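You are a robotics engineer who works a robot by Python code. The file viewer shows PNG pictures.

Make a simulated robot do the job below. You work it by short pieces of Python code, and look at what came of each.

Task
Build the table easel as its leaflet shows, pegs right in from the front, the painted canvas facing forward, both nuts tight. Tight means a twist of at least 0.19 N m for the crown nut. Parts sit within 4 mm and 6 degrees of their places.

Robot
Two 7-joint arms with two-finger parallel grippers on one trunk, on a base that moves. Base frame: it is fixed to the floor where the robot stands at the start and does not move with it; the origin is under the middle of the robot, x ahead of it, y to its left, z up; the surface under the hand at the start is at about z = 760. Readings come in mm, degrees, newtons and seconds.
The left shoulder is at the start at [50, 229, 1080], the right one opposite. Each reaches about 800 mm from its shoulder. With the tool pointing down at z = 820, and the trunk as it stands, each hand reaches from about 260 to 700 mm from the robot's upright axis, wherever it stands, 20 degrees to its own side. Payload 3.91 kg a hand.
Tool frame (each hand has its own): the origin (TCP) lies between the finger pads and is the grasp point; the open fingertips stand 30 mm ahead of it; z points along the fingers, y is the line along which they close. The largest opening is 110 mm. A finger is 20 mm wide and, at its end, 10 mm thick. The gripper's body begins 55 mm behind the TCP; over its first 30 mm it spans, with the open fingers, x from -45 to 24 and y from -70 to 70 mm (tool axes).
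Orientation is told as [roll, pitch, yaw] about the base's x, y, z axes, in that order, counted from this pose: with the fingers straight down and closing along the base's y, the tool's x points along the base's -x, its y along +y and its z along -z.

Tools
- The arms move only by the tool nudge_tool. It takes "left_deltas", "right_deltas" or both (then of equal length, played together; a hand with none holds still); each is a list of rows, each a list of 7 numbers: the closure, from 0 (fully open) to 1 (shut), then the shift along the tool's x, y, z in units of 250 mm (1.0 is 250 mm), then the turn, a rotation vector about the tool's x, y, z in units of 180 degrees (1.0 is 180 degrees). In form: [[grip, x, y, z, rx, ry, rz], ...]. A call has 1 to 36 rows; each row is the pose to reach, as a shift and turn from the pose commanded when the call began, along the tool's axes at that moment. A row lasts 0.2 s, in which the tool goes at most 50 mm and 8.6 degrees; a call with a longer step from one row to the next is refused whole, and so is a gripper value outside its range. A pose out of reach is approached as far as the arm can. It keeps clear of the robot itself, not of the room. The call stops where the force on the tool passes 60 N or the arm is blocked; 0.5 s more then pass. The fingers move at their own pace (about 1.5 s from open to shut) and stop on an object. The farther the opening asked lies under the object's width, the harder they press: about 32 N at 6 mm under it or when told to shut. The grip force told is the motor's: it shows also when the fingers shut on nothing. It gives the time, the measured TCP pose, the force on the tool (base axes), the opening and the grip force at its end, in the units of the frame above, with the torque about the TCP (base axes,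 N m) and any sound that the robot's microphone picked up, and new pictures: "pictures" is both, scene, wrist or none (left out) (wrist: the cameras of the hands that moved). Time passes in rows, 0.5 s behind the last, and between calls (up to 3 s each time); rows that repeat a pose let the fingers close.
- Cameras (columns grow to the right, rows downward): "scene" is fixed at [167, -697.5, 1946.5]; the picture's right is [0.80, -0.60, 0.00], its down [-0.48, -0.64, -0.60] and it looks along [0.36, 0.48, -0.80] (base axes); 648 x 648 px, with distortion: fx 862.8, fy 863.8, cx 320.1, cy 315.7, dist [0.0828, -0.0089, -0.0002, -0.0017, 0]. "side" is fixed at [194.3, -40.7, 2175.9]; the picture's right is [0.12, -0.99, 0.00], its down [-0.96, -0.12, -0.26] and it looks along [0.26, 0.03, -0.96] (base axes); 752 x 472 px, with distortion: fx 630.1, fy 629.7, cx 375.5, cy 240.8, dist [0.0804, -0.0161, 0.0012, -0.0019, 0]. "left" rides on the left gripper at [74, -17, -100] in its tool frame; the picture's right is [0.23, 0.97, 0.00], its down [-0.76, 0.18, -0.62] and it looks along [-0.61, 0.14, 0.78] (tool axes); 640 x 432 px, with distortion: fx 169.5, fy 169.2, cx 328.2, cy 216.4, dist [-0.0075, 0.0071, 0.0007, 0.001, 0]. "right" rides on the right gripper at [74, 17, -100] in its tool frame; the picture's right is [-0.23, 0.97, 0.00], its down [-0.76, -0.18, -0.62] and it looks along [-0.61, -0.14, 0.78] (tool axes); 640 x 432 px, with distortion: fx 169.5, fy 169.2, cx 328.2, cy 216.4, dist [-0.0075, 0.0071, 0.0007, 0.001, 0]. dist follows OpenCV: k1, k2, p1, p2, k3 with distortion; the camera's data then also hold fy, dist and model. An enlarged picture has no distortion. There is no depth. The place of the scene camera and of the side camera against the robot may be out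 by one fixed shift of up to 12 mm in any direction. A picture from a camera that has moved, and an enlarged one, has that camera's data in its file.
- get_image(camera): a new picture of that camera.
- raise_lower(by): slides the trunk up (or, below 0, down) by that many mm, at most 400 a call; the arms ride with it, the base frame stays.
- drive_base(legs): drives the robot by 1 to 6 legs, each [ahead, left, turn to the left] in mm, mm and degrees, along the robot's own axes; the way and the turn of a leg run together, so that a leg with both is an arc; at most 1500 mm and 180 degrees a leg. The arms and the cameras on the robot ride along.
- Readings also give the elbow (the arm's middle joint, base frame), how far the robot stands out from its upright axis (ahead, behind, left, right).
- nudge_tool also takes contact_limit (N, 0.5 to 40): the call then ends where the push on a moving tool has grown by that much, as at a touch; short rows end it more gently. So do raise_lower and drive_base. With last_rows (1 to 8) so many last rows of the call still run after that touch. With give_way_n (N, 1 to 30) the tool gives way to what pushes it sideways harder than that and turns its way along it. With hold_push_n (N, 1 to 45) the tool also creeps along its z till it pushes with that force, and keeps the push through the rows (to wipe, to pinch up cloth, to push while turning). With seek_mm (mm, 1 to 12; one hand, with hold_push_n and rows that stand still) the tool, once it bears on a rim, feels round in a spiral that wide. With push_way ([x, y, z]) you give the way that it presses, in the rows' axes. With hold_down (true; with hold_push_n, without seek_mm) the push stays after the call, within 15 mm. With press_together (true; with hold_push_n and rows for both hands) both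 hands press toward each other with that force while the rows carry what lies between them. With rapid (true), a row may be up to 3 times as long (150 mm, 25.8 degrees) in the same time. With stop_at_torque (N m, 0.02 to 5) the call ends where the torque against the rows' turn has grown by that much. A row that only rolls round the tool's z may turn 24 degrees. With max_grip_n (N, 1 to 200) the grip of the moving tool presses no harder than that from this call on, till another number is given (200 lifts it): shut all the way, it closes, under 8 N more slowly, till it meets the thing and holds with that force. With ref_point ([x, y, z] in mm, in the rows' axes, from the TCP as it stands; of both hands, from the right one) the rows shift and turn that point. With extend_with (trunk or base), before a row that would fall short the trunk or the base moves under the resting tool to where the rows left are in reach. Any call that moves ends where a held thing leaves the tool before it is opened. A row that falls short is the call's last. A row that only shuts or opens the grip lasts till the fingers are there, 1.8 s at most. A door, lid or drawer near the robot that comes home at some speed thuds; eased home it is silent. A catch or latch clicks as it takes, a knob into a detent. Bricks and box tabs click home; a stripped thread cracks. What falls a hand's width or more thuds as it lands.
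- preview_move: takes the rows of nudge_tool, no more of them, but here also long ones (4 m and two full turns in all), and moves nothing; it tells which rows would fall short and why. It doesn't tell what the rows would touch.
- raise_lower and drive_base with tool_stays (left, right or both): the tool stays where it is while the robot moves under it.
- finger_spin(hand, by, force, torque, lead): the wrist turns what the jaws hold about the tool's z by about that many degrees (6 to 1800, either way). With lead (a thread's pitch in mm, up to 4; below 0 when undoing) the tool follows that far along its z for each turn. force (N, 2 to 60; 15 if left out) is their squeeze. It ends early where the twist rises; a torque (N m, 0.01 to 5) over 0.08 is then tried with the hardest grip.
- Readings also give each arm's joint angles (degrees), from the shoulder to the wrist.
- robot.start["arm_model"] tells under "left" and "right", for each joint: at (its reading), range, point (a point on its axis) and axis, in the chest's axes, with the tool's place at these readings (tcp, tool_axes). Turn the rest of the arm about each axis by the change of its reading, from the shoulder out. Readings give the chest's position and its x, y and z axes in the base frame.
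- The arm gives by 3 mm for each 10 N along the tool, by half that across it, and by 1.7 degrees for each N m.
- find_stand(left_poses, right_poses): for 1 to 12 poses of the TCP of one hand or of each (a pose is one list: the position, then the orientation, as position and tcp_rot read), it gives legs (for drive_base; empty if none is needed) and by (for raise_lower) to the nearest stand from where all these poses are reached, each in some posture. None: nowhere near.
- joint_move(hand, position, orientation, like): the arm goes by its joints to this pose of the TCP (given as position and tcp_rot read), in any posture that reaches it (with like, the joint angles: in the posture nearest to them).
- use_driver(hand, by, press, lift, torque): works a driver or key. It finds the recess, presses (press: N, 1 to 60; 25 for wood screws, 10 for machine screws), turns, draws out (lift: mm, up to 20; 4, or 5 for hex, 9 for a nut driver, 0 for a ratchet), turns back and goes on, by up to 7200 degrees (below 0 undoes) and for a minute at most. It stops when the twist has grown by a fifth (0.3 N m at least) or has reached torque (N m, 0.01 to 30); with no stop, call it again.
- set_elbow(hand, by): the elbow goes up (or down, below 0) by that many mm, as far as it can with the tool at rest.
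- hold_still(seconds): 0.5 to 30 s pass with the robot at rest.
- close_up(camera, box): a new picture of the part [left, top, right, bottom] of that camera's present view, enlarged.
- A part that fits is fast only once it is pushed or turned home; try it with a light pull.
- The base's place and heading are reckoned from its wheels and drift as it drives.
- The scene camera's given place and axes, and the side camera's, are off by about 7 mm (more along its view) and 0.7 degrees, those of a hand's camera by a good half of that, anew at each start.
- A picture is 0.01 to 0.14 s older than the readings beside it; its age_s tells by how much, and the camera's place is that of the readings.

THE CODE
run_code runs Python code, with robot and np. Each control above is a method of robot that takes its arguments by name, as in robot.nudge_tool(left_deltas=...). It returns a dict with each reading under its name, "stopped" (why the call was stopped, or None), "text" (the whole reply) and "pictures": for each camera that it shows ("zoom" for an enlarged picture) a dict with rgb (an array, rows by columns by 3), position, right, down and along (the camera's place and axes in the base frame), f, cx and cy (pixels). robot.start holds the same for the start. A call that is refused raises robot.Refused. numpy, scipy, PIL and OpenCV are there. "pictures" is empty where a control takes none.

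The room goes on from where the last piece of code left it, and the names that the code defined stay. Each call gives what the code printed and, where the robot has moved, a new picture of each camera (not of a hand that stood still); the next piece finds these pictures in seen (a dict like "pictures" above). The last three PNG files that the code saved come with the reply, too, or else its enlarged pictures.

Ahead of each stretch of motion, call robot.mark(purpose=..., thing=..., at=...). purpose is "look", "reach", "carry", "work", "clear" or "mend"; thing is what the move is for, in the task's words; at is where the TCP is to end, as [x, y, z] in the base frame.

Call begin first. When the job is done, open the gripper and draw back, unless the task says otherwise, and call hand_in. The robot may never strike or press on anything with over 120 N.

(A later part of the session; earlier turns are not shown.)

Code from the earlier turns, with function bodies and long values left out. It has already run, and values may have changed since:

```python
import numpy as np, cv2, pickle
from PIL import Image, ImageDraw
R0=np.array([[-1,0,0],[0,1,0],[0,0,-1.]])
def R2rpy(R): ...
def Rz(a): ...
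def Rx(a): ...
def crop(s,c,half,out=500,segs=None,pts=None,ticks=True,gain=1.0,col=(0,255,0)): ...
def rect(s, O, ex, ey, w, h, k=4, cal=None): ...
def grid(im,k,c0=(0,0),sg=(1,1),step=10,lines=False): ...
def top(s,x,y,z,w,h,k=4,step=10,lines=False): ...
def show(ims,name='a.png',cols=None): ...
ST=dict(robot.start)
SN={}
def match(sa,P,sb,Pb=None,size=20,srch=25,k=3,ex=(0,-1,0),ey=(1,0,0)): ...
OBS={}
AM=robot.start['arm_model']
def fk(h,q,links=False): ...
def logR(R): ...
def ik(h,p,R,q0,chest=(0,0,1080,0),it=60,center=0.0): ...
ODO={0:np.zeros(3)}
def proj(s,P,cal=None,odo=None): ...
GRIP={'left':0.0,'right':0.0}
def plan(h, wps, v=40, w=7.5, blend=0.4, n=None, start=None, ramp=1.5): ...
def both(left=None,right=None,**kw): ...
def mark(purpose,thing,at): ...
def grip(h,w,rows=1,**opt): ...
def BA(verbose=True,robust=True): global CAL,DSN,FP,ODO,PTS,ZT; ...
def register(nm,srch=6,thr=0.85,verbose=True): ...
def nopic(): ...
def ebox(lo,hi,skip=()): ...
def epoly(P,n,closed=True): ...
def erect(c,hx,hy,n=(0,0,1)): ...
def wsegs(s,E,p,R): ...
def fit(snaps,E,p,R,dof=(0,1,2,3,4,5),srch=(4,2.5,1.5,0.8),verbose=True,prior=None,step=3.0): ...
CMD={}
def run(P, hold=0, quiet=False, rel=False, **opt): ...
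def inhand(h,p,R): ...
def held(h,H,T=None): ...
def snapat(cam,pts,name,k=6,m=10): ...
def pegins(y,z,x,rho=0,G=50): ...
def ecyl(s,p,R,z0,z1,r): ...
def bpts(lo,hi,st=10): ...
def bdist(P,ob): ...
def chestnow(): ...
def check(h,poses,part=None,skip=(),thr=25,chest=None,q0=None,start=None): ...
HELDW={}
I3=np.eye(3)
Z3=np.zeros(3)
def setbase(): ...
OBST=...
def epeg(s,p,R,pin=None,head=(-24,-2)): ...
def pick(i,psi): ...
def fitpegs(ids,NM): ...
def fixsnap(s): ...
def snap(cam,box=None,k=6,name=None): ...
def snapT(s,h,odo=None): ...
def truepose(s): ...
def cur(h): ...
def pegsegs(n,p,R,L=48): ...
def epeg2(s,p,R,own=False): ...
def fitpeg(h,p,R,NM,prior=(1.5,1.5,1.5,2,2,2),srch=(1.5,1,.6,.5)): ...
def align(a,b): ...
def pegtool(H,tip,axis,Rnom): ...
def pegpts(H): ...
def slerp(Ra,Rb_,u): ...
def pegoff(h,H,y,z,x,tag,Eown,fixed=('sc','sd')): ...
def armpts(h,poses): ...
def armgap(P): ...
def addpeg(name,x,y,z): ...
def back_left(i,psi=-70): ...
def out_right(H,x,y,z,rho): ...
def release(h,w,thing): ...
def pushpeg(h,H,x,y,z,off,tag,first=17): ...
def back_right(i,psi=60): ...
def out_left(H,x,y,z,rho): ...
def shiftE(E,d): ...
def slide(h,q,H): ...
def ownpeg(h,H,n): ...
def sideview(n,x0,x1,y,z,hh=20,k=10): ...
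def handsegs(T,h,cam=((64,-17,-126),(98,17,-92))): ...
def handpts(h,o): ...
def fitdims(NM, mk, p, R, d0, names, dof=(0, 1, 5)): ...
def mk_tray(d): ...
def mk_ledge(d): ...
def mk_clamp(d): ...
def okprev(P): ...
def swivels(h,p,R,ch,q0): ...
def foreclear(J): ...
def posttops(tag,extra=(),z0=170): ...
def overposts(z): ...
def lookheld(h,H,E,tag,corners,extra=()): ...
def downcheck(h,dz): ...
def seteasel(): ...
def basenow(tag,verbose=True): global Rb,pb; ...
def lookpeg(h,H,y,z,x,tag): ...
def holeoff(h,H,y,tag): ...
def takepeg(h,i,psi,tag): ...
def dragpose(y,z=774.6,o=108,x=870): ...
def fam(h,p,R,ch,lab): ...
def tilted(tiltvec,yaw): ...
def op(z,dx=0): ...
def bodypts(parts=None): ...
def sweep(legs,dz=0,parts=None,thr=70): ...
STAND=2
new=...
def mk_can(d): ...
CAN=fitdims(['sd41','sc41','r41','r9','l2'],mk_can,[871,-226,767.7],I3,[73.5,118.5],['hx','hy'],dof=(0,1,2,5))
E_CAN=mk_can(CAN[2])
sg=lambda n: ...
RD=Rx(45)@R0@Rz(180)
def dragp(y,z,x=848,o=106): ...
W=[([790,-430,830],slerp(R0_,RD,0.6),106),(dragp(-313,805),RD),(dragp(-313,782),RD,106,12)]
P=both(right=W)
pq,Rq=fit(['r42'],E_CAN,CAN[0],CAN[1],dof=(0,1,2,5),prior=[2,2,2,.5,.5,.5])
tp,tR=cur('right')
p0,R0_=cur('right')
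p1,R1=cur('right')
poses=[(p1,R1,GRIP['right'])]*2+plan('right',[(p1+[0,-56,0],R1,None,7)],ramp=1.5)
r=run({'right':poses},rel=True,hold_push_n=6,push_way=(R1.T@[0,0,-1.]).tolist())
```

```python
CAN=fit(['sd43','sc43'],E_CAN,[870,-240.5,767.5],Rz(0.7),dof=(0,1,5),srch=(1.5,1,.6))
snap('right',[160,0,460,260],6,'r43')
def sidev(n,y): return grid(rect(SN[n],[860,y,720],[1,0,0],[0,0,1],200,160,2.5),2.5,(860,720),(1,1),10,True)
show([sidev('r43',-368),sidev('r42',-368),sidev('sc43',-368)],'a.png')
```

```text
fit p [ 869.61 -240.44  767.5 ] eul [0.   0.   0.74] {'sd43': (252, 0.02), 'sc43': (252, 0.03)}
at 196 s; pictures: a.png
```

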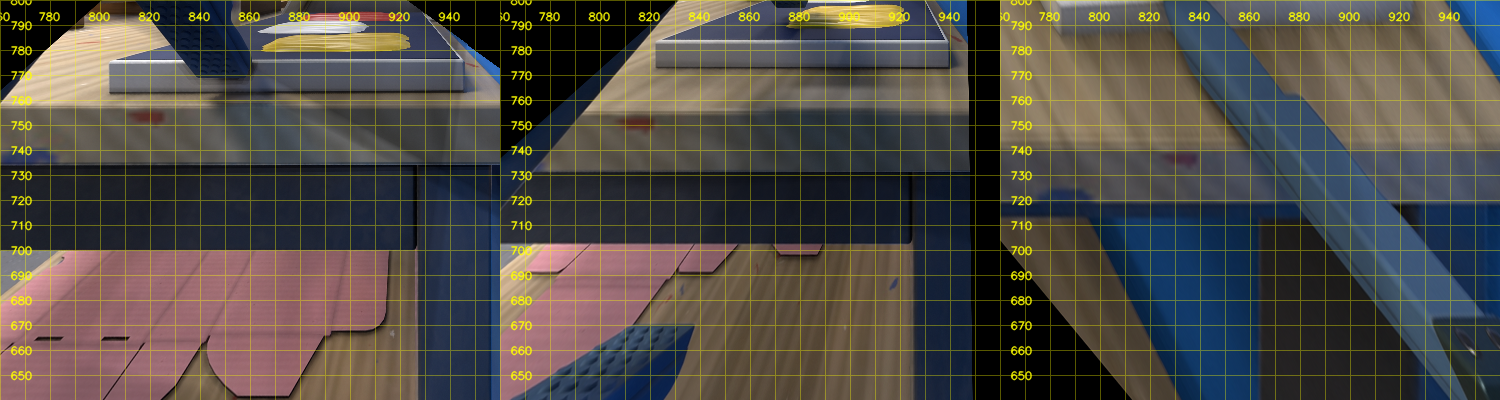

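```python
OBST['canvas']=(CAN[0],CAN[1],(-75,-120,-7),(75,120,7)); OBST['under']=(Z3,I3,(392,-368,0),(955,1500,560)); OBST['apron']=(Z3,I3,(392,-368,693),(955,1500,736)); OBST['leg']=(Z3,I3,(925,-368,0),(957,-335,736))
RD=Rx(82)@R0@Rz(180)
def dragp(y,z,x=832,o=110): return np.array([x,y,z])-RD@[0,-o/2,29.5]
W=[(dragp(-385,781),RD,110),(dragp(-324,780),RD,110,25)]
P={'right':plan('right',W,blend=0.25)}; check('right',P['right'],thr=30); okprev(P)
mark('mend','canvas',dragp(-324,774.5))
r=run(P,rel=True)
p0,R0_=cur('right')
r=run({'right':plan('right',[(p0-[0,0,11],R0_,None,2.5)],ramp=0.5)},rel=True,contact_limit=4)
p1,R1=cur('right'); print('tip',p1+R1@[0,-55,29.5]); assert r['stopped']
g=GRIP['right']
poses=[(p1,R1,g)]*4+plan('right',[(p1+[0,-12,0],R1,None,4)],ramp=1)
mark('work','canvas',p1+[0,-42,0])
r=run({'right':poses},rel=True,hold_push_n=15,push_way=(R1.T@[0,0,-1.]).tolist())
def cannow(tag,guess):
    global CAN
    pts=[[790,-106,775],[945,-430,775],[790,-430,775],[965,-106,775]]
    snapat('side',pts,'sd'+tag); snapat('scene',pts,'sc'+tag); bestf=None
    for dy in guess:
        p,R=fit(['sd'+tag,'sc'+tag],E_CAN,CAN[0]+[0,dy,0],CAN[1],dof=(0,1,5),srch=(5,3,1.5,1,.6),verbose=False)
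        q,sc,Q=match(SN['sd41'],np.array([824.6,-211.3,775.5]),SN['sd'+tag],p+R@[-46,14.5,8],size=16,srch=2,k=4)
        if bestf is None or sc>bestf[0]: bestf=(sc,p,R)
    print('canvas',bestf[1].round(1),R2rpy(bestf[2]@R0)[2].round(2),'score',round(bestf[0],2),'moved',(bestf[1]-CAN[0]).round(1)); CAN=bestf[1:]
    OBST['canvas']=(CAN[0],CAN[1],(-75,-120,-7),(75,120,7))
cannow('44',(0,-4,-8,-12)); nopic()
```

```text
right 9 rows; ik margin 48 err 0.0 q [ 59.  48. -72.  53.  -8.  45. -16.] el [ 614. -735.  847.] {'fing/canvas': (2, 0), 'fing/table': (8, 0), 'cam/wall': (18, 0), 'fing/apron': (18, 8)}
t 198.5 stopped: None
 l p [ 141.7 -127.8  871.4] rpy [ -0.1   0.3 -43.9] F [1.2, 0.3, 0.3] T [0.0, 0.03, -0.03] open 66.7 g 0.1 q [114, 86, -90, 136, -71, 106, 148] el [-146, -80, 973]
 r p [ 831.3 -359.9  731.3] rpy [-82.1   0.  180. ] F [0.5, 0.5, -0.1] T [0.01, 0.0, 0.02] open 109.0 g 0.1 q [58, 49, -72, 54, -7, 45, -16] el [616, -728, 848]
 chest [138.9, -547.3, 956.9] {"right joints allow a turn about the tool's z of": [210.0, -170.0]}
 right rows 9 miss [-0.7  1.   1.7] rot [ 0.1 -0.  -0. ]
t 200.2 stopped: stopped in row 5 (right hand): the force on the tool changed by as much as was asked; the commanded pose now lies on the row's line, as far along as the tool got
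 l p [ 141.6 -127.8  871.4] rpy [ -0.1   0.3 -43.9] F [0.5, -0.3, -0.1] T [0.01, 0.0, -0.01] open 66.7 g 0.1 q [114, 86, -90, 136, -71, 106, 148] el [-146, -84, 976]
 r p [ 830.2 -359.3  725.2] rpy [-82.3  -0.2 179.9] F [0.6, -0.4, 0.7] T [0.06, 0.01, -0.01] open 109.2 g 1.0 q [58, 48, -71, 53, -7, 45, -17] el [617, -726, 842]
 chest [138.8, -547.4, 956.8] {"right joints allow a turn about the tool's z of": [210.0, -170.0], 'stopped in row 5 (right hand)': "the force on the tool changed by as much as was asked; the commanded pose now lies on the row's line, as far along as the tool got"}
 right rows 5 miss [-1.1  0.6  4.9] rot [ 0.2  0.2 -0.1]
tip [ 830.52 -322.7   775.75]
t 202.1 stopped: None
 l p [ 141.  -127.7  871.6] rpy [  0.    0.2 -43.9] F [0.0, -0.6, -0.7] T [-0.02, 0.01, -0.01] open 66.7 g 0.1 q [114, 86, -90, 136, -71, 106, 148] el [-146, -84, 976]
 r p [ 830.9 -368.3  722.7] rpy [ -83.3    0.1 -179.9] F [-0.2, 7.3, 14.2] T [0.18, 0.05, -0.04] open 110.1 g 3.5 q [56, 48, -70, 53, -6, 47, -18] el [614, -726, 840]
 chest [139.4, -546.4, 957.1] {"right joints allow a turn about the tool's z of": [210.0, -170.0]}
 right rows 8 miss [ 0.6  3.  -2.5] rot [ 1.  -0.3  0.2]
canvas [ 869.2 -247.9  767.5] 0.87 score 1.0 moved [-0.4 -7.4  0. ]
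at 202 s; pictures: scene, right, side, z.png
```

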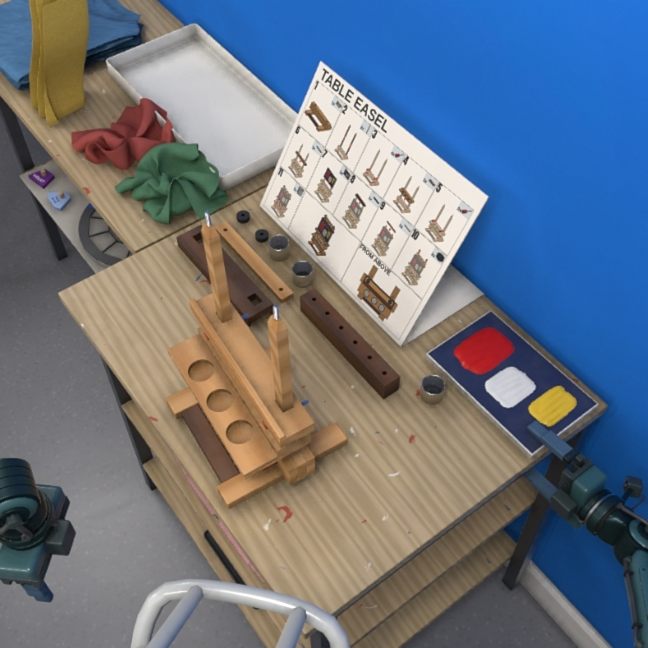

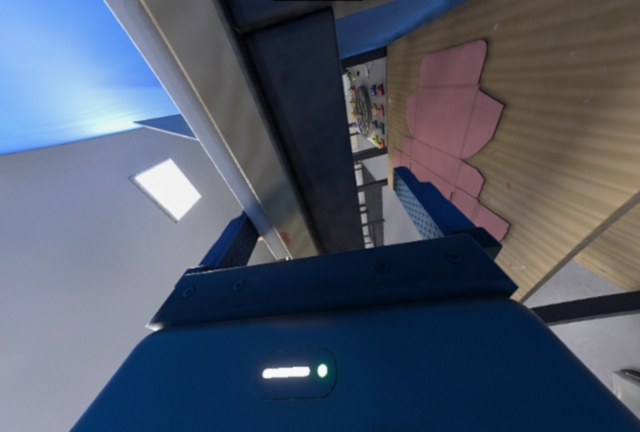

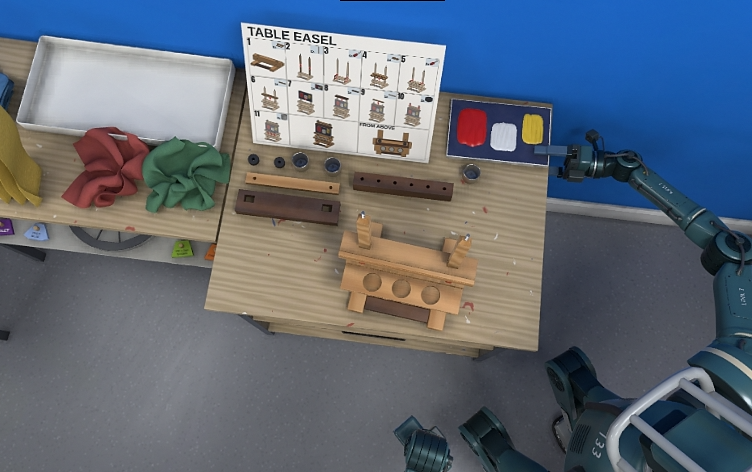

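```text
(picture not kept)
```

```python
p1,R1=cur('right')
poses=plan('right',[(p1+[0,-33,0],R1,None,5)],ramp=1)
r=run({'right':poses},rel=True,hold_push_n=15,push_way=(R1.T@[0,0,-1.]).tolist())
cannow('45',(-20,-25,-29,-33)); p1,R1=cur('right'); print('tip',p1+R1@[0,-55,29.5],'edge',CAN[0]+CAN[1]@[-25,-120,0]); nopic()
```

```text
t 204.1 stopped: None
 l p [ 141.  -127.7  871.8] rpy [  0.    0.2 -43.9] F [0.7, 0.0, 0.3] T [0.0, -0.01, -0.02] open 66.7 g 0.0 q [114, 86, -90, 136, -71, 106, 148] el [-146, -84, 977]
 r p [ 829.8 -400.8  722.1] rpy [ -83.3    0.1 -179.9] F [0.4, 6.2, 14.3] T [0.16, 0.03, 0.02] open 110.1 g 3.4 q [54, 53, -68, 56, -5, 48, -19] el [607, -752, 846]
 chest [139.4, -546.4, 957.1] {"right joints allow a turn about the tool's z of": [210.0, -170.0]}
 right rows 8 miss [-1.1  0.5 -0.6] rot [0. 0. 0.]
canvas [ 869.  -278.8  767.5] 1.24 score 1.0 moved [ -0.3 -30.9   0. ]
tip [ 829.67 -365.09  773.28] edge [ 846.57 -399.29  767.5 ]
at 204 s; pictures: scene, right, side, z.png
```

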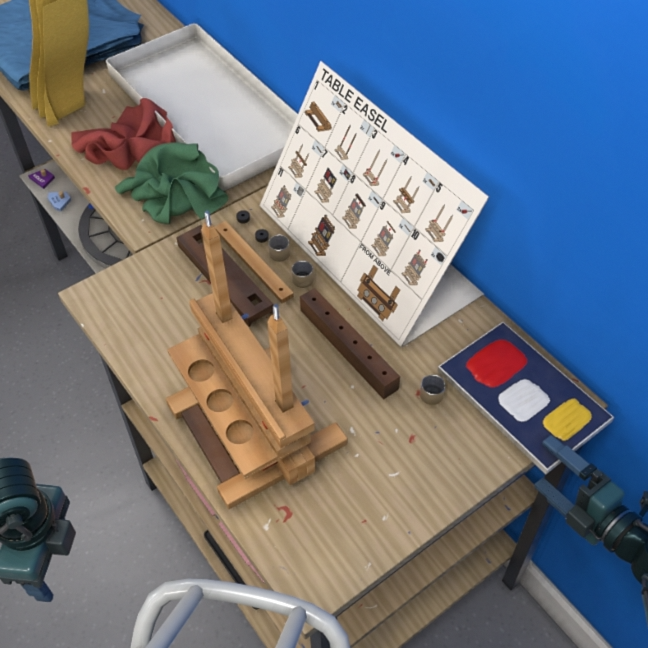

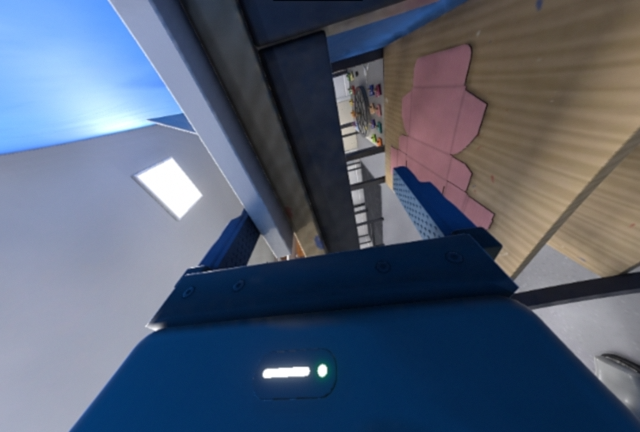

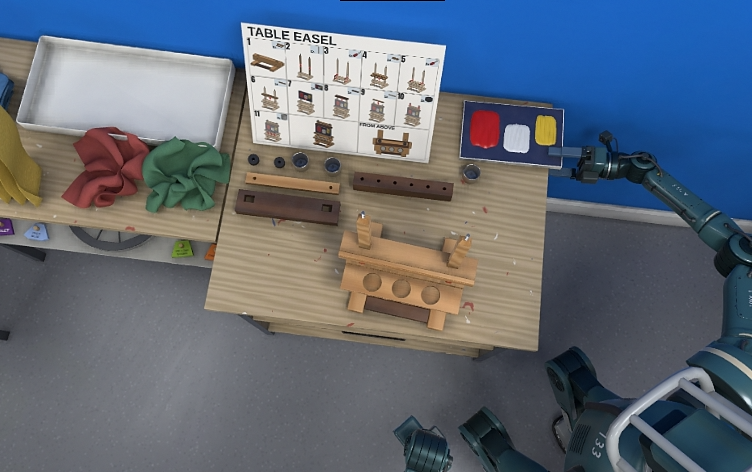

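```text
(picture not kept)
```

```python
p0,R0_=cur('right'); CMD.clear()
RPN=CAN[1]@Rx(90)@R0@Rz(180); gC=CAN[0]+CAN[1]@[-23,-120+18-29.5,0]
W=[(p0+[0,-1,10],R0_,110,10),(gC+[0,-4,-33],RPN,110,15),(gC+[0,-2,-4],RPN,60,12),(gC,RPN,40,5)]
P={'right':plan('right',W,blend=0.3)}; check('right',P['right'],thr=20); okprev(P)
mark('reach','canvas',gC)
r=run(P,rel=True,hold=1)
snap('right',[140,0,440,260],6,'r46'); cannow('46',(0,))
E_CEDGE=epoly([(-75,-120,7),(75,-120,7)],(0,-1,0),False)+epoly([(-75,-120,-7),(75,-120,-7)],(0,-1,0),False)+epoly([(-75,-120,-7),(-75,-120,7)],(0,-1,0),False)+epoly([(75,-120,-7),(75,-120,7)],(0,-1,0),False)
pq,Rq=fit(['r46'],E_CEDGE,CAN[0],CAN[1],dof=(0,1,2),prior=[1,2,2,1,1,1],srch=(2,1.2,.6))
print('canvas edge in tool',inhand('right',pq+Rq@[-23,-120,0],Rq)[0], inhand('right',CAN[0]+CAN[1]@[-23,-120,0],Rq)[0])
show([crop(SN['r46'],gC+[0,15,0],45,450,wsegs(SN['r46'],E_CEDGE,pq,Rq),ticks=False,gain=1.8),top(SN['sd46'],850,-390,787,100,100,4.5,10,True)],'a.png')
```

```text
right 8 rows; ik margin 45 err 0.0 q [ 56.  52. -65.  51.  -3.  56. -18.] el [ 611. -759.  850.] {'fing/canvas': (0, 0), 'fing/table': (8, 7), 'fing/apron': (13, 7), 'cam/wall': (15, 7)}
t 206.1 stopped: None
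 l p [ 142.3 -126.3  870.6] rpy [ -0.1   0.3 -43.9] F [0.1, 0.7, 0.1] T [-0.01, -0.01, 0.02] open 66.7 g 0.0 q [114, 86, -90, 135, -71, 106, 148] el [-147, -84, 975]
 r p [ 847.6 -414.2  759. ] rpy [ -88.7   -0.2 -178.8] F [-0.7, 0.4, 0.6] T [0.02, 0.01, -0.02] open 40.5 g 0.1 q [55, 53, -66, 52, -4, 55, -18] el [613, -754, 851]
 chest [139.9, -546.2, 956.7] {"right joints allow a turn about the tool's z of": [200.0, -170.0]}
 right rows 8 miss [-1.2 -3.5 -8.5] rot [-1.3  0.2 -0.1]
canvas [ 871.4 -285.4  767.5] 2.98 score 0.99 moved [ 2.4 -6.6  0. ]
fit p [ 857.92 -274.77  770.92] eul [0.   0.   2.98] {'r46': (104, 0.04)}
canvas edge in tool [ -6.26 -12.43  18.37] [ 7.04 -8.79  7.56]
at 206 s; pictures: scene, right, side, a.png
```

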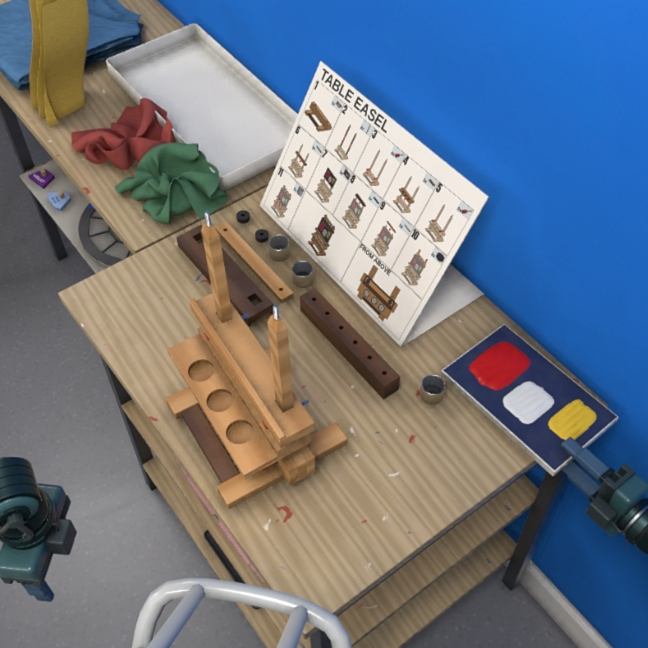

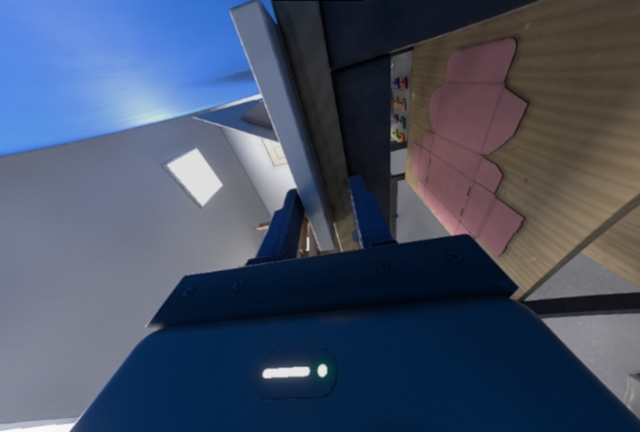

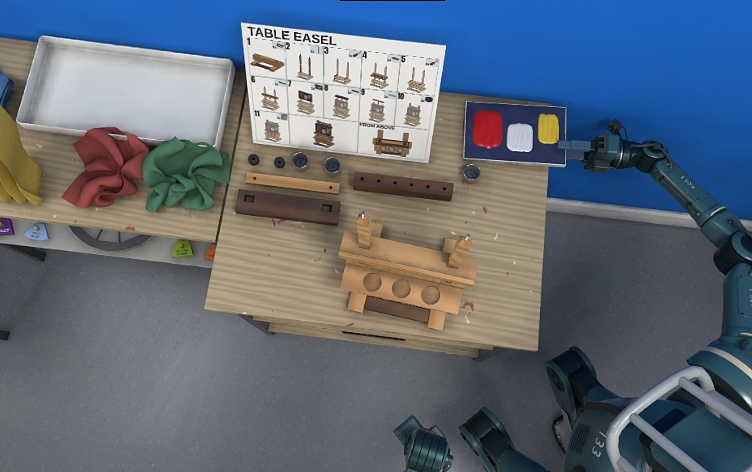

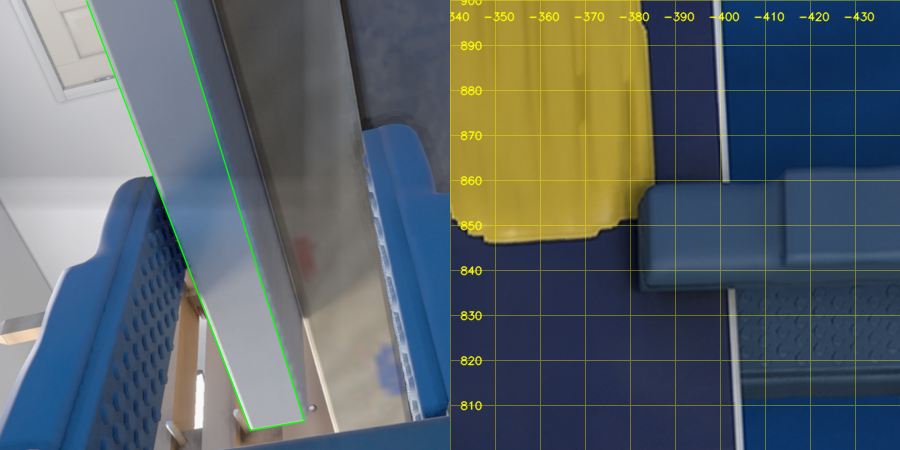

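```python
CMD.clear()
RPN=CAN[1]@Rx(90)@R0@Rz(180); GX=-31; gC=CAN[0]+CAN[1]@[GX,-120+18-29.5,0]; print(gC)
P={'right':plan('right',[(gC,RPN,30)],v=5)}; check('right',P['right'],thr=20)
mark('reach','canvas',gC)
r=run(P,rel=True)
tp,tR=cur('right'); e=inhand('right',CAN[0]+CAN[1]@[GX,-120,0],Rq)[0]; print('edge in tool',e)
assert abs(e[1])<2 and 10<e[2]<13.5
grip('right',0); HELDW['right']=14
cannow('47',(0,))
HC=inhand('right',*CAN); print(HC)
p0,R0_=cur('right')
mark('carry','canvas',p0+[-8,0,25])
r=run({'right':plan('right',[(p0+[-1,0,8],),(p0+[-10,-5,28],)],v=10)},rel=True,hold=3)
CC=([75,120,7],[-75,-120,0],[75,-120,7],[-75,120,0])
def lookcan(tag,cams=('side','scene'),srch=(6,4,2.5,1.5,.8)):
    p,R=held('right',HC); pts=[p+R@np.array(c,float) for c in CC]; NM=[]
    for c in cams: n={'side':'sd','scene':'sc'}.get(c,c[0])+tag; snapat(c,pts,n,m=14); NM.append(n)
    p2,R2=fit(NM,E_CAN,p,R,srch=srch,prior=[5,5,8,4,4,4]); print('change in hand',R.T@(p2-p),np.degrees(logR(R.T@R2)))
    show([crop(SN[n],p2,150,400,wsegs(SN[n],E_CAN+ebox((-75,-120,-7),(75,120,7)),p2,R2),ticks=False) for n in NM],'a.png'); return p2,R2
p,R=lookcan('48')
```

```text
[ 847.28 -418.35  767.5 ]
right 4 rows; ik margin 48 err 0.0 q [ 56.  53. -65.  50.  -4.  59. -18.] el [ 611. -760.  850.] {'fing/canvas': (4, 0), 'fing/table': (13, 0), 'cam/wall': (13, 2), 'fing/apron': (17, 0)}
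t 207.5 stopped: None
 l p [ 142.3 -126.3  870.5] rpy [ -0.1   0.3 -43.9] F [0.4, -0.1, -0.5] T [0.01, 0.01, 0.0] open 66.7 g 0.1 q [114, 86, -90, 135, -71, 106, 148] el [-147, -84, 975]
 r p [ 849.  -418.3  767.2] rpy [ -90.1    0.  -177.2] F [1.0, -0.4, 0.0] T [0.01, 0.01, -0.01] open 30.0 g 0.2 q [56, 53, -65, 50, -4, 59, -18] el [616, -747, 850]
 chest [139.9, -546.2, 956.7] {"right joints allow a turn about the tool's z of": [200.0, -170.0]}
 right rows 4 miss [ 1.7  0.  -0.3] rot [ 0.1  0.  -0.2]
edge in tool [-1.75 -0.28 11.56]
t 208.3 stopped: None
 l p [ 142.3 -126.3  870.5] rpy [ -0.1   0.3 -43.9] F [-0.1, 0.7, -0.3] T [-0.03, -0.01, 0.02] open 66.7 g 0.1 q [114, 86, -90, 136, -71, 106, 148] el [-147, -84, 975]
 r p [ 848.9 -418.3  767.2] rpy [ -90.1    0.  -177.2] F [-0.5, 0.3, 0.1] T [0.02, 0.01, -0.02] open 13.5 g 32.4 q [56, 53, -65, 50, -4, 59, -18] el [616, -747, 850]
 chest [139.9, -546.2, 956.7] {'left_mean force': [-0.04, 0.13, 0.22], 'right_mean force': [0.05, -0.05, 0.15], "right joints allow a turn about the tool's z of": [200.0, -170.0]}
canvas [ 871.4 -285.4  767.5] 2.98 score 0.99 moved [0. 0. 0.]
(array([ 28.88,  -0.07, 131.67]), array([[ 1., -0.,  0.],
       [ 0.,  0., -1.],
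       [ 0.,  1.,  0.]]))
t 210.0 stopped: None
 l p [ 142.4 -126.2  870.4] rpy [ -0.1   0.3 -43.9] F [0.7, 1.2, -0.1] T [0.01, 0.01, 0.02] open 66.7 g 0.0 q [114, 86, -90, 136, -71, 106, 148] el [-147, -84, 975]
 r p [ 839.5 -424.4  793.9] rpy [ -89.9   -0.2 -176.8] F [-0.1, -0.2, -1.0] T [-0.23, 0.0, 0.03] open 13.5 g 32.2 q [57, 57, -65, 58, -4, 55, -15] el [611, -770, 865]
 chest [140.0, -546.2, 956.7] {'left_mean force': [-0.16, 0.06, 0.07], 'right_mean force': [0.12, -0.08, -1.19], "right joints allow a turn about the tool's z of": [200.0, -170.0]}
 right rows 5 miss [ 0.6 -1.  -1.3] rot [-0.2  0.2  0.4]
fit p [ 861.2  -290.4   794.52] eul [-0.14  0.24  3.37] {'sd48': (245, 0.03), 'sc48': (245, 0.03)}
change in hand [0.2  0.88 0.88] [ 0.06  0.04 -0.01]
at 210 s; pictures: scene, right, side, a.png
```

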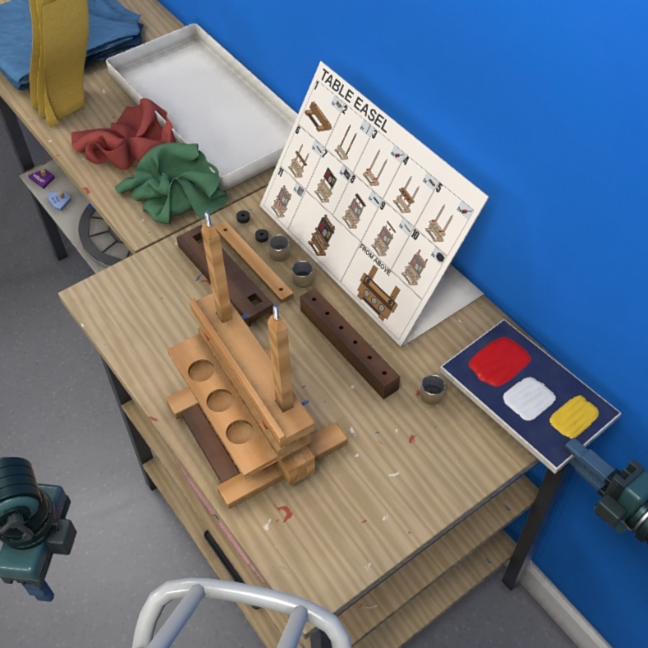

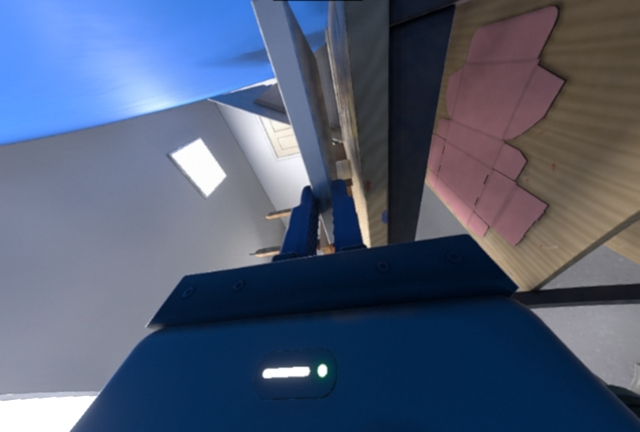

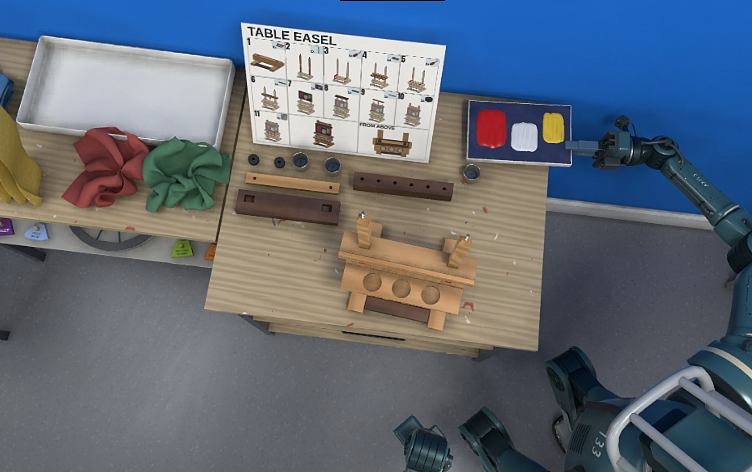

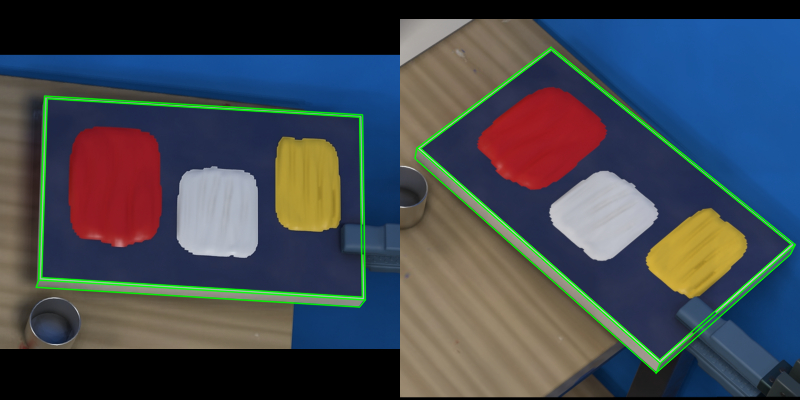

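```python
import inspect
names=['snap','snapat','show','nopic','plan','both','run','okprev','check','sweep','seteasel','grip','release','mark','upd','inhand','held','toolfor','best','fam','swivels','chestnow','lookcan','cannow','lookheld','overposts','op','posttops','basenow','register','BA','fit','downcheck','cur','pitched','armgap']
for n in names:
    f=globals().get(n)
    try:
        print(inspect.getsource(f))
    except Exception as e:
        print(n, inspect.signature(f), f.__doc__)
nopic()
```

```text
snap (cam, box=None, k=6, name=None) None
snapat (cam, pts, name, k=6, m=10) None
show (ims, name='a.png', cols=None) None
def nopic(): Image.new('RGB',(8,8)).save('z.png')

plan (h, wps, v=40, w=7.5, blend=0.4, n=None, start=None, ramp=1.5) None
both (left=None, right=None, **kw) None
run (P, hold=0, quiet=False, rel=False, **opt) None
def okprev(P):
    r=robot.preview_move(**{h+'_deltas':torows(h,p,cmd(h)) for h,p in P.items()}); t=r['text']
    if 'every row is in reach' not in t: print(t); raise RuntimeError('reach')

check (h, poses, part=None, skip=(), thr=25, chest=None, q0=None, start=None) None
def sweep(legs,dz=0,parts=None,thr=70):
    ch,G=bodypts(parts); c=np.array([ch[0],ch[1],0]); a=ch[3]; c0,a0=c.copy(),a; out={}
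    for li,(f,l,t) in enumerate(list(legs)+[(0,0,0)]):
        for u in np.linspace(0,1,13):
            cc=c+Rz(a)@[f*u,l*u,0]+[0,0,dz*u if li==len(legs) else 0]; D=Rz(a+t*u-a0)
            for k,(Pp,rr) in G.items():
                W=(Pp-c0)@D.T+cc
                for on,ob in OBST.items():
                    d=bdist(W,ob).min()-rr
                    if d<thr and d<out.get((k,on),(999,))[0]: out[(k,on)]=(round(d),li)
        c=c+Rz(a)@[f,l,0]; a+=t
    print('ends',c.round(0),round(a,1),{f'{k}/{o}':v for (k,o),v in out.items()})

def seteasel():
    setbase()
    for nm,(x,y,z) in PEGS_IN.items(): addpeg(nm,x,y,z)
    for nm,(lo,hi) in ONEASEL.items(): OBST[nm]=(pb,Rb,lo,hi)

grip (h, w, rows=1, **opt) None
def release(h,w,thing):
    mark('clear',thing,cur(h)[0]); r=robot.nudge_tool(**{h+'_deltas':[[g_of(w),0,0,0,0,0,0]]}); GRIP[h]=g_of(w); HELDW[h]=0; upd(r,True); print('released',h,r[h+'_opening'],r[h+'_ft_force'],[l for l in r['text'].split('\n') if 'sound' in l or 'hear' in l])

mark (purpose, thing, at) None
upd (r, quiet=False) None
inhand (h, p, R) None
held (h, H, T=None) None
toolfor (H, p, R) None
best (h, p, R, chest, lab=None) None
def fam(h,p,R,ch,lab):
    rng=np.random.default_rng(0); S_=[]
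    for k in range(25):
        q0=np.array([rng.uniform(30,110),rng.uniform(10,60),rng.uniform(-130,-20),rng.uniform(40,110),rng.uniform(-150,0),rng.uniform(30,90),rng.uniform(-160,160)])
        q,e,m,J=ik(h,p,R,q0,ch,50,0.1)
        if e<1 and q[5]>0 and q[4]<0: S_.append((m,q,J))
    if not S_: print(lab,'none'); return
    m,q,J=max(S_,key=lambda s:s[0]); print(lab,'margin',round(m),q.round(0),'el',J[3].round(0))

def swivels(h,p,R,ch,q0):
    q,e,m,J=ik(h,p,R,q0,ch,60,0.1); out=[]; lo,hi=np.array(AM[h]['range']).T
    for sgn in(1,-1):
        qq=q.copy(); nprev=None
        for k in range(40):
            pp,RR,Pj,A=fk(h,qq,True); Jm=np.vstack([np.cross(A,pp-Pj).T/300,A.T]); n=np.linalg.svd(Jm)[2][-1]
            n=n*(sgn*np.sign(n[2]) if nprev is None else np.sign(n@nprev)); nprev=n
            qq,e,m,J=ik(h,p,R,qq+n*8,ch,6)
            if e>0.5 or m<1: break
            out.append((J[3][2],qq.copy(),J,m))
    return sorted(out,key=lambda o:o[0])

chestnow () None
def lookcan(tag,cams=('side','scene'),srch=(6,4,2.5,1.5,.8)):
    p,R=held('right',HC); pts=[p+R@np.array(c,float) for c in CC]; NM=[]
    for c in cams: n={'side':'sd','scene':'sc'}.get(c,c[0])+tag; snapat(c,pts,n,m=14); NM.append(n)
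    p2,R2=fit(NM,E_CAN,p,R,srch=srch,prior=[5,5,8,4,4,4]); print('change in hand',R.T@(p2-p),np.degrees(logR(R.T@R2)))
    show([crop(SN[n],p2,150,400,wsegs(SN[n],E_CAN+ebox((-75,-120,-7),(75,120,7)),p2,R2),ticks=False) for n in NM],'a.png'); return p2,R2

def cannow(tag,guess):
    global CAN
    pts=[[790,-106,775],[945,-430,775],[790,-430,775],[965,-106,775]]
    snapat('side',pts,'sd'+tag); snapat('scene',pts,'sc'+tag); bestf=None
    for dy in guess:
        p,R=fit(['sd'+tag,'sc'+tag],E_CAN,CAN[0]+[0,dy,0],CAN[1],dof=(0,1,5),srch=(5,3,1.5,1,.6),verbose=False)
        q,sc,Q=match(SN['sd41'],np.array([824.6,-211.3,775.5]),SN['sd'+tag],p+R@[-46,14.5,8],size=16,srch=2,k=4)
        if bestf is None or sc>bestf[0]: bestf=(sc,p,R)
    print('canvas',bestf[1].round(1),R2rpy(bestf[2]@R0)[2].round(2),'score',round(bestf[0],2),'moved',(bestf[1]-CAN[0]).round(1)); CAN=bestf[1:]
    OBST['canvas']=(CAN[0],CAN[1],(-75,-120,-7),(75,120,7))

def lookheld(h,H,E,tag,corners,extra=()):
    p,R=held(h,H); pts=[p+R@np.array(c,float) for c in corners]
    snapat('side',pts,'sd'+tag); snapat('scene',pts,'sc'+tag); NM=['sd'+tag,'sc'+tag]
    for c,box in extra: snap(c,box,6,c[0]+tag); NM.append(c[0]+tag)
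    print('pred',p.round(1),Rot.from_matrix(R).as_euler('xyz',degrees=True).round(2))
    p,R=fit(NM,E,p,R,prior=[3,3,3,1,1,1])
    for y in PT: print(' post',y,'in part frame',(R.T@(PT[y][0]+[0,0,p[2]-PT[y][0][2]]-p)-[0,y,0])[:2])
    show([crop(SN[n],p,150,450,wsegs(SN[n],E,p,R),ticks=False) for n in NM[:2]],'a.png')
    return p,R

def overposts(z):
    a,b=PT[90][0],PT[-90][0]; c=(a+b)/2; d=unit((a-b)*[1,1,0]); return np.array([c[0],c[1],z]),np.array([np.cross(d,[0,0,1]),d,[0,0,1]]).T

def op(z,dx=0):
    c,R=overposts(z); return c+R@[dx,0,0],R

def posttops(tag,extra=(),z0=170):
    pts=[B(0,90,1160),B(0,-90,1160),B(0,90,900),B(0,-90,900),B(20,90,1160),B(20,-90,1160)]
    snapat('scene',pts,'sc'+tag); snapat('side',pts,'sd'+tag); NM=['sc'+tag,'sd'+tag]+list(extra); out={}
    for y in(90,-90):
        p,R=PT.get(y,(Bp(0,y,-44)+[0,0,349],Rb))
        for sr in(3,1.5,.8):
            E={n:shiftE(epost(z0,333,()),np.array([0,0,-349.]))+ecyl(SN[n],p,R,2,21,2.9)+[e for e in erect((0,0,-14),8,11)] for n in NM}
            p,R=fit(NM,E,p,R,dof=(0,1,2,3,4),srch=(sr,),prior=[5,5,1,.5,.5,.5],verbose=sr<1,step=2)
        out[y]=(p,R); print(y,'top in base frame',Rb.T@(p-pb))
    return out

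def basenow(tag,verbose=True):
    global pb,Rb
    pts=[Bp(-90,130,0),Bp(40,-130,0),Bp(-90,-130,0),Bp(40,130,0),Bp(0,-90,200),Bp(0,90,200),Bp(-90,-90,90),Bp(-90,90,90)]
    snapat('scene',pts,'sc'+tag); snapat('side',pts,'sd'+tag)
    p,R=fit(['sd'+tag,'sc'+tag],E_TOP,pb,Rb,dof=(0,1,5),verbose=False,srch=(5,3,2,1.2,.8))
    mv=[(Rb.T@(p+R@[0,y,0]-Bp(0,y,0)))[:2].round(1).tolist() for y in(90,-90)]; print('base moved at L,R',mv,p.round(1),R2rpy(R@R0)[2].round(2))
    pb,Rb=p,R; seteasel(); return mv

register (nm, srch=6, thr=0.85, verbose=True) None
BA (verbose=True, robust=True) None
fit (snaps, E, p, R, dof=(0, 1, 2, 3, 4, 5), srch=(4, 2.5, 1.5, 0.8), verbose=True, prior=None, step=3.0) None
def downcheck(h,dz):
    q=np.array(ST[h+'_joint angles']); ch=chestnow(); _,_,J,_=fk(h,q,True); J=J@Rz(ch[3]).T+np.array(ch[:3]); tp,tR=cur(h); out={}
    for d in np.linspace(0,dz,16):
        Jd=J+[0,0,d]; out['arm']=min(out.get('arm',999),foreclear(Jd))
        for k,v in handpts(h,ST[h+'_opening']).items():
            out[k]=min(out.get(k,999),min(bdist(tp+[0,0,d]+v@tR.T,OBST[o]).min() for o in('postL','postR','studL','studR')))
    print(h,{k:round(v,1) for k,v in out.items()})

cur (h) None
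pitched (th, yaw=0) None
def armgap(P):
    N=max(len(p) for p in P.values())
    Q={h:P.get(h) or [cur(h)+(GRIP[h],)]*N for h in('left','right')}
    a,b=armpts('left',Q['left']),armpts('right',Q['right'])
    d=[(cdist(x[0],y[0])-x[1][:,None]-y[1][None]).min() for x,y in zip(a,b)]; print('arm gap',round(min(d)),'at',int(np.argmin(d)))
at 210 s; pictures: z.png
```

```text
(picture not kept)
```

```python
del OBST['canvas']
print({k:(np.round(v[0],0).tolist(),v[2],v[3]) for k,v in OBST.items()})
for h in('left','right'): print(h,cur(h)[0].round(1),'\n',cur(h)[1].round(3),np.round(ST[h+'_joint angles']),GRIP[h])
print(chestnow(),STAND,ODO,HC,CC)
print([k for k in ST.keys()])
a=robot.get_image(camera='scene')['pictures']['scene']['rgb']; b=robot.get_image(camera='side')['pictures']['side']['rgb']
Image.fromarray(a).resize((1100,1100),Image.LANCZOS).save('a.png'); Image.fromarray(b).resize((1354,850),Image.LANCZOS).save('b.png')
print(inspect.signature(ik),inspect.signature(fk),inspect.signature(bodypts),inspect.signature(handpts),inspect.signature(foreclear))
print(AM['right']['range'],AM['left']['range'])
```

```text
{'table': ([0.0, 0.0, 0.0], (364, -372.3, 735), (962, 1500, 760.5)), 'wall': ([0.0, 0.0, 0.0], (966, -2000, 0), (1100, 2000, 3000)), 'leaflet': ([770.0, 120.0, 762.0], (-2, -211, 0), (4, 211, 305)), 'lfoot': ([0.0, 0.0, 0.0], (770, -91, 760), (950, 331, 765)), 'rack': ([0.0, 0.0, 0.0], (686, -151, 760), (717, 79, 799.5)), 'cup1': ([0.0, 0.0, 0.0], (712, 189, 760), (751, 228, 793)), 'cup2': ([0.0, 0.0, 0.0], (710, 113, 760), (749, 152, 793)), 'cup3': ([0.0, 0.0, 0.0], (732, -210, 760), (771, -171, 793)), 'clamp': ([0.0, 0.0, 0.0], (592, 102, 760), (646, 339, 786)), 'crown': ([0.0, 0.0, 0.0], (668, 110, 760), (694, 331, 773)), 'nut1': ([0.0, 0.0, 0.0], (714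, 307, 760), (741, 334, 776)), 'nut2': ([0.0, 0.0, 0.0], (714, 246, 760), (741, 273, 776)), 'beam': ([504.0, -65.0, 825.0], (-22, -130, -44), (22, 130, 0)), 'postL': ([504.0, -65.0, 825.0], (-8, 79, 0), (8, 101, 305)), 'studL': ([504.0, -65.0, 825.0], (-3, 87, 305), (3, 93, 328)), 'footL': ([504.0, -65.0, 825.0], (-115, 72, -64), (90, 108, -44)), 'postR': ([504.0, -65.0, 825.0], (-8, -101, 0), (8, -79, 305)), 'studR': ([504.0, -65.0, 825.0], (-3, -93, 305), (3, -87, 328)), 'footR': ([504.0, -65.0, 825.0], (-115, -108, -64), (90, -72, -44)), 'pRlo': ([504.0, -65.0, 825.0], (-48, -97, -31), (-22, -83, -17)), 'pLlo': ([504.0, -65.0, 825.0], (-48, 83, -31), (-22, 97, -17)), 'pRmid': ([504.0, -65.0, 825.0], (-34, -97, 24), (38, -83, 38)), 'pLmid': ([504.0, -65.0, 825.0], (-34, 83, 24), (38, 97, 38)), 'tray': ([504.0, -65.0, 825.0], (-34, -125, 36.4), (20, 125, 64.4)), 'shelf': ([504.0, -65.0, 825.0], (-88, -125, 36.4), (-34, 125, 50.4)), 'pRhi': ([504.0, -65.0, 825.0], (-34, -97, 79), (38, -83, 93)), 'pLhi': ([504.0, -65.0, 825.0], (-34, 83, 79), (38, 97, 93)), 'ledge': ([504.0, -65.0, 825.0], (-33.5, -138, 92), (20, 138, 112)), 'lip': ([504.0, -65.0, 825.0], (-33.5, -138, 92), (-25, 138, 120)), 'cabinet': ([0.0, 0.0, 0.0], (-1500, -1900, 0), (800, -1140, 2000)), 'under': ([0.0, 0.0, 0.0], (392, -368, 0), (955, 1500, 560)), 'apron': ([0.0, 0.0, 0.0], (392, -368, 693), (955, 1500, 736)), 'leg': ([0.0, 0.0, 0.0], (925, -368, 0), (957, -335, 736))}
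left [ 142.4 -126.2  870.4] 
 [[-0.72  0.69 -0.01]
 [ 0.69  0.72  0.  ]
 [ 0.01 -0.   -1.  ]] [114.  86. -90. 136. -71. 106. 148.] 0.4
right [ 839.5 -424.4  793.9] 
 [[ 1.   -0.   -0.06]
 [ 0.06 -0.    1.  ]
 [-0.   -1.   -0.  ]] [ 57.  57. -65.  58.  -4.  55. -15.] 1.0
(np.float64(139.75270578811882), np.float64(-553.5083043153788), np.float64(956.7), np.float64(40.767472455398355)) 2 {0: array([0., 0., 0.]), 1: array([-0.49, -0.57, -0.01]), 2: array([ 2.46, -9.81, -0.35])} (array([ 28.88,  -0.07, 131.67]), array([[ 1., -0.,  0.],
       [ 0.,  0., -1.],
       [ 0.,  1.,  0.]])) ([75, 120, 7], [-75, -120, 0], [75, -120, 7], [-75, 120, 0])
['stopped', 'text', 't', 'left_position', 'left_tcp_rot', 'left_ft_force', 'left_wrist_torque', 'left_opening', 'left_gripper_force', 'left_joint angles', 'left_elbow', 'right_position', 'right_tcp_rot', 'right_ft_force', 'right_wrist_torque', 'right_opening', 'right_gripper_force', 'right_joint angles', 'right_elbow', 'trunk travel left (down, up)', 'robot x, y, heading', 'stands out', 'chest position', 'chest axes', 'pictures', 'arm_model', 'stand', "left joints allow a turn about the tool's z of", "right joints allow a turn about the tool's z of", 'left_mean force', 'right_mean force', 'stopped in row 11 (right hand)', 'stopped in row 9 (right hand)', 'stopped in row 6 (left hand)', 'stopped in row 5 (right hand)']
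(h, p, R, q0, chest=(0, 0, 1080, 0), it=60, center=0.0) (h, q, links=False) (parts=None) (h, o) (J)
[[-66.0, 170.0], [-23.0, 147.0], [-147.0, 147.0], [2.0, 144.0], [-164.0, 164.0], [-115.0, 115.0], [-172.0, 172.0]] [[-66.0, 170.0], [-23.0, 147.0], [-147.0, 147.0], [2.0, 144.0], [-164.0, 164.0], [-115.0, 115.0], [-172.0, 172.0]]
at 210 s; pictures: a.png, b.png
```

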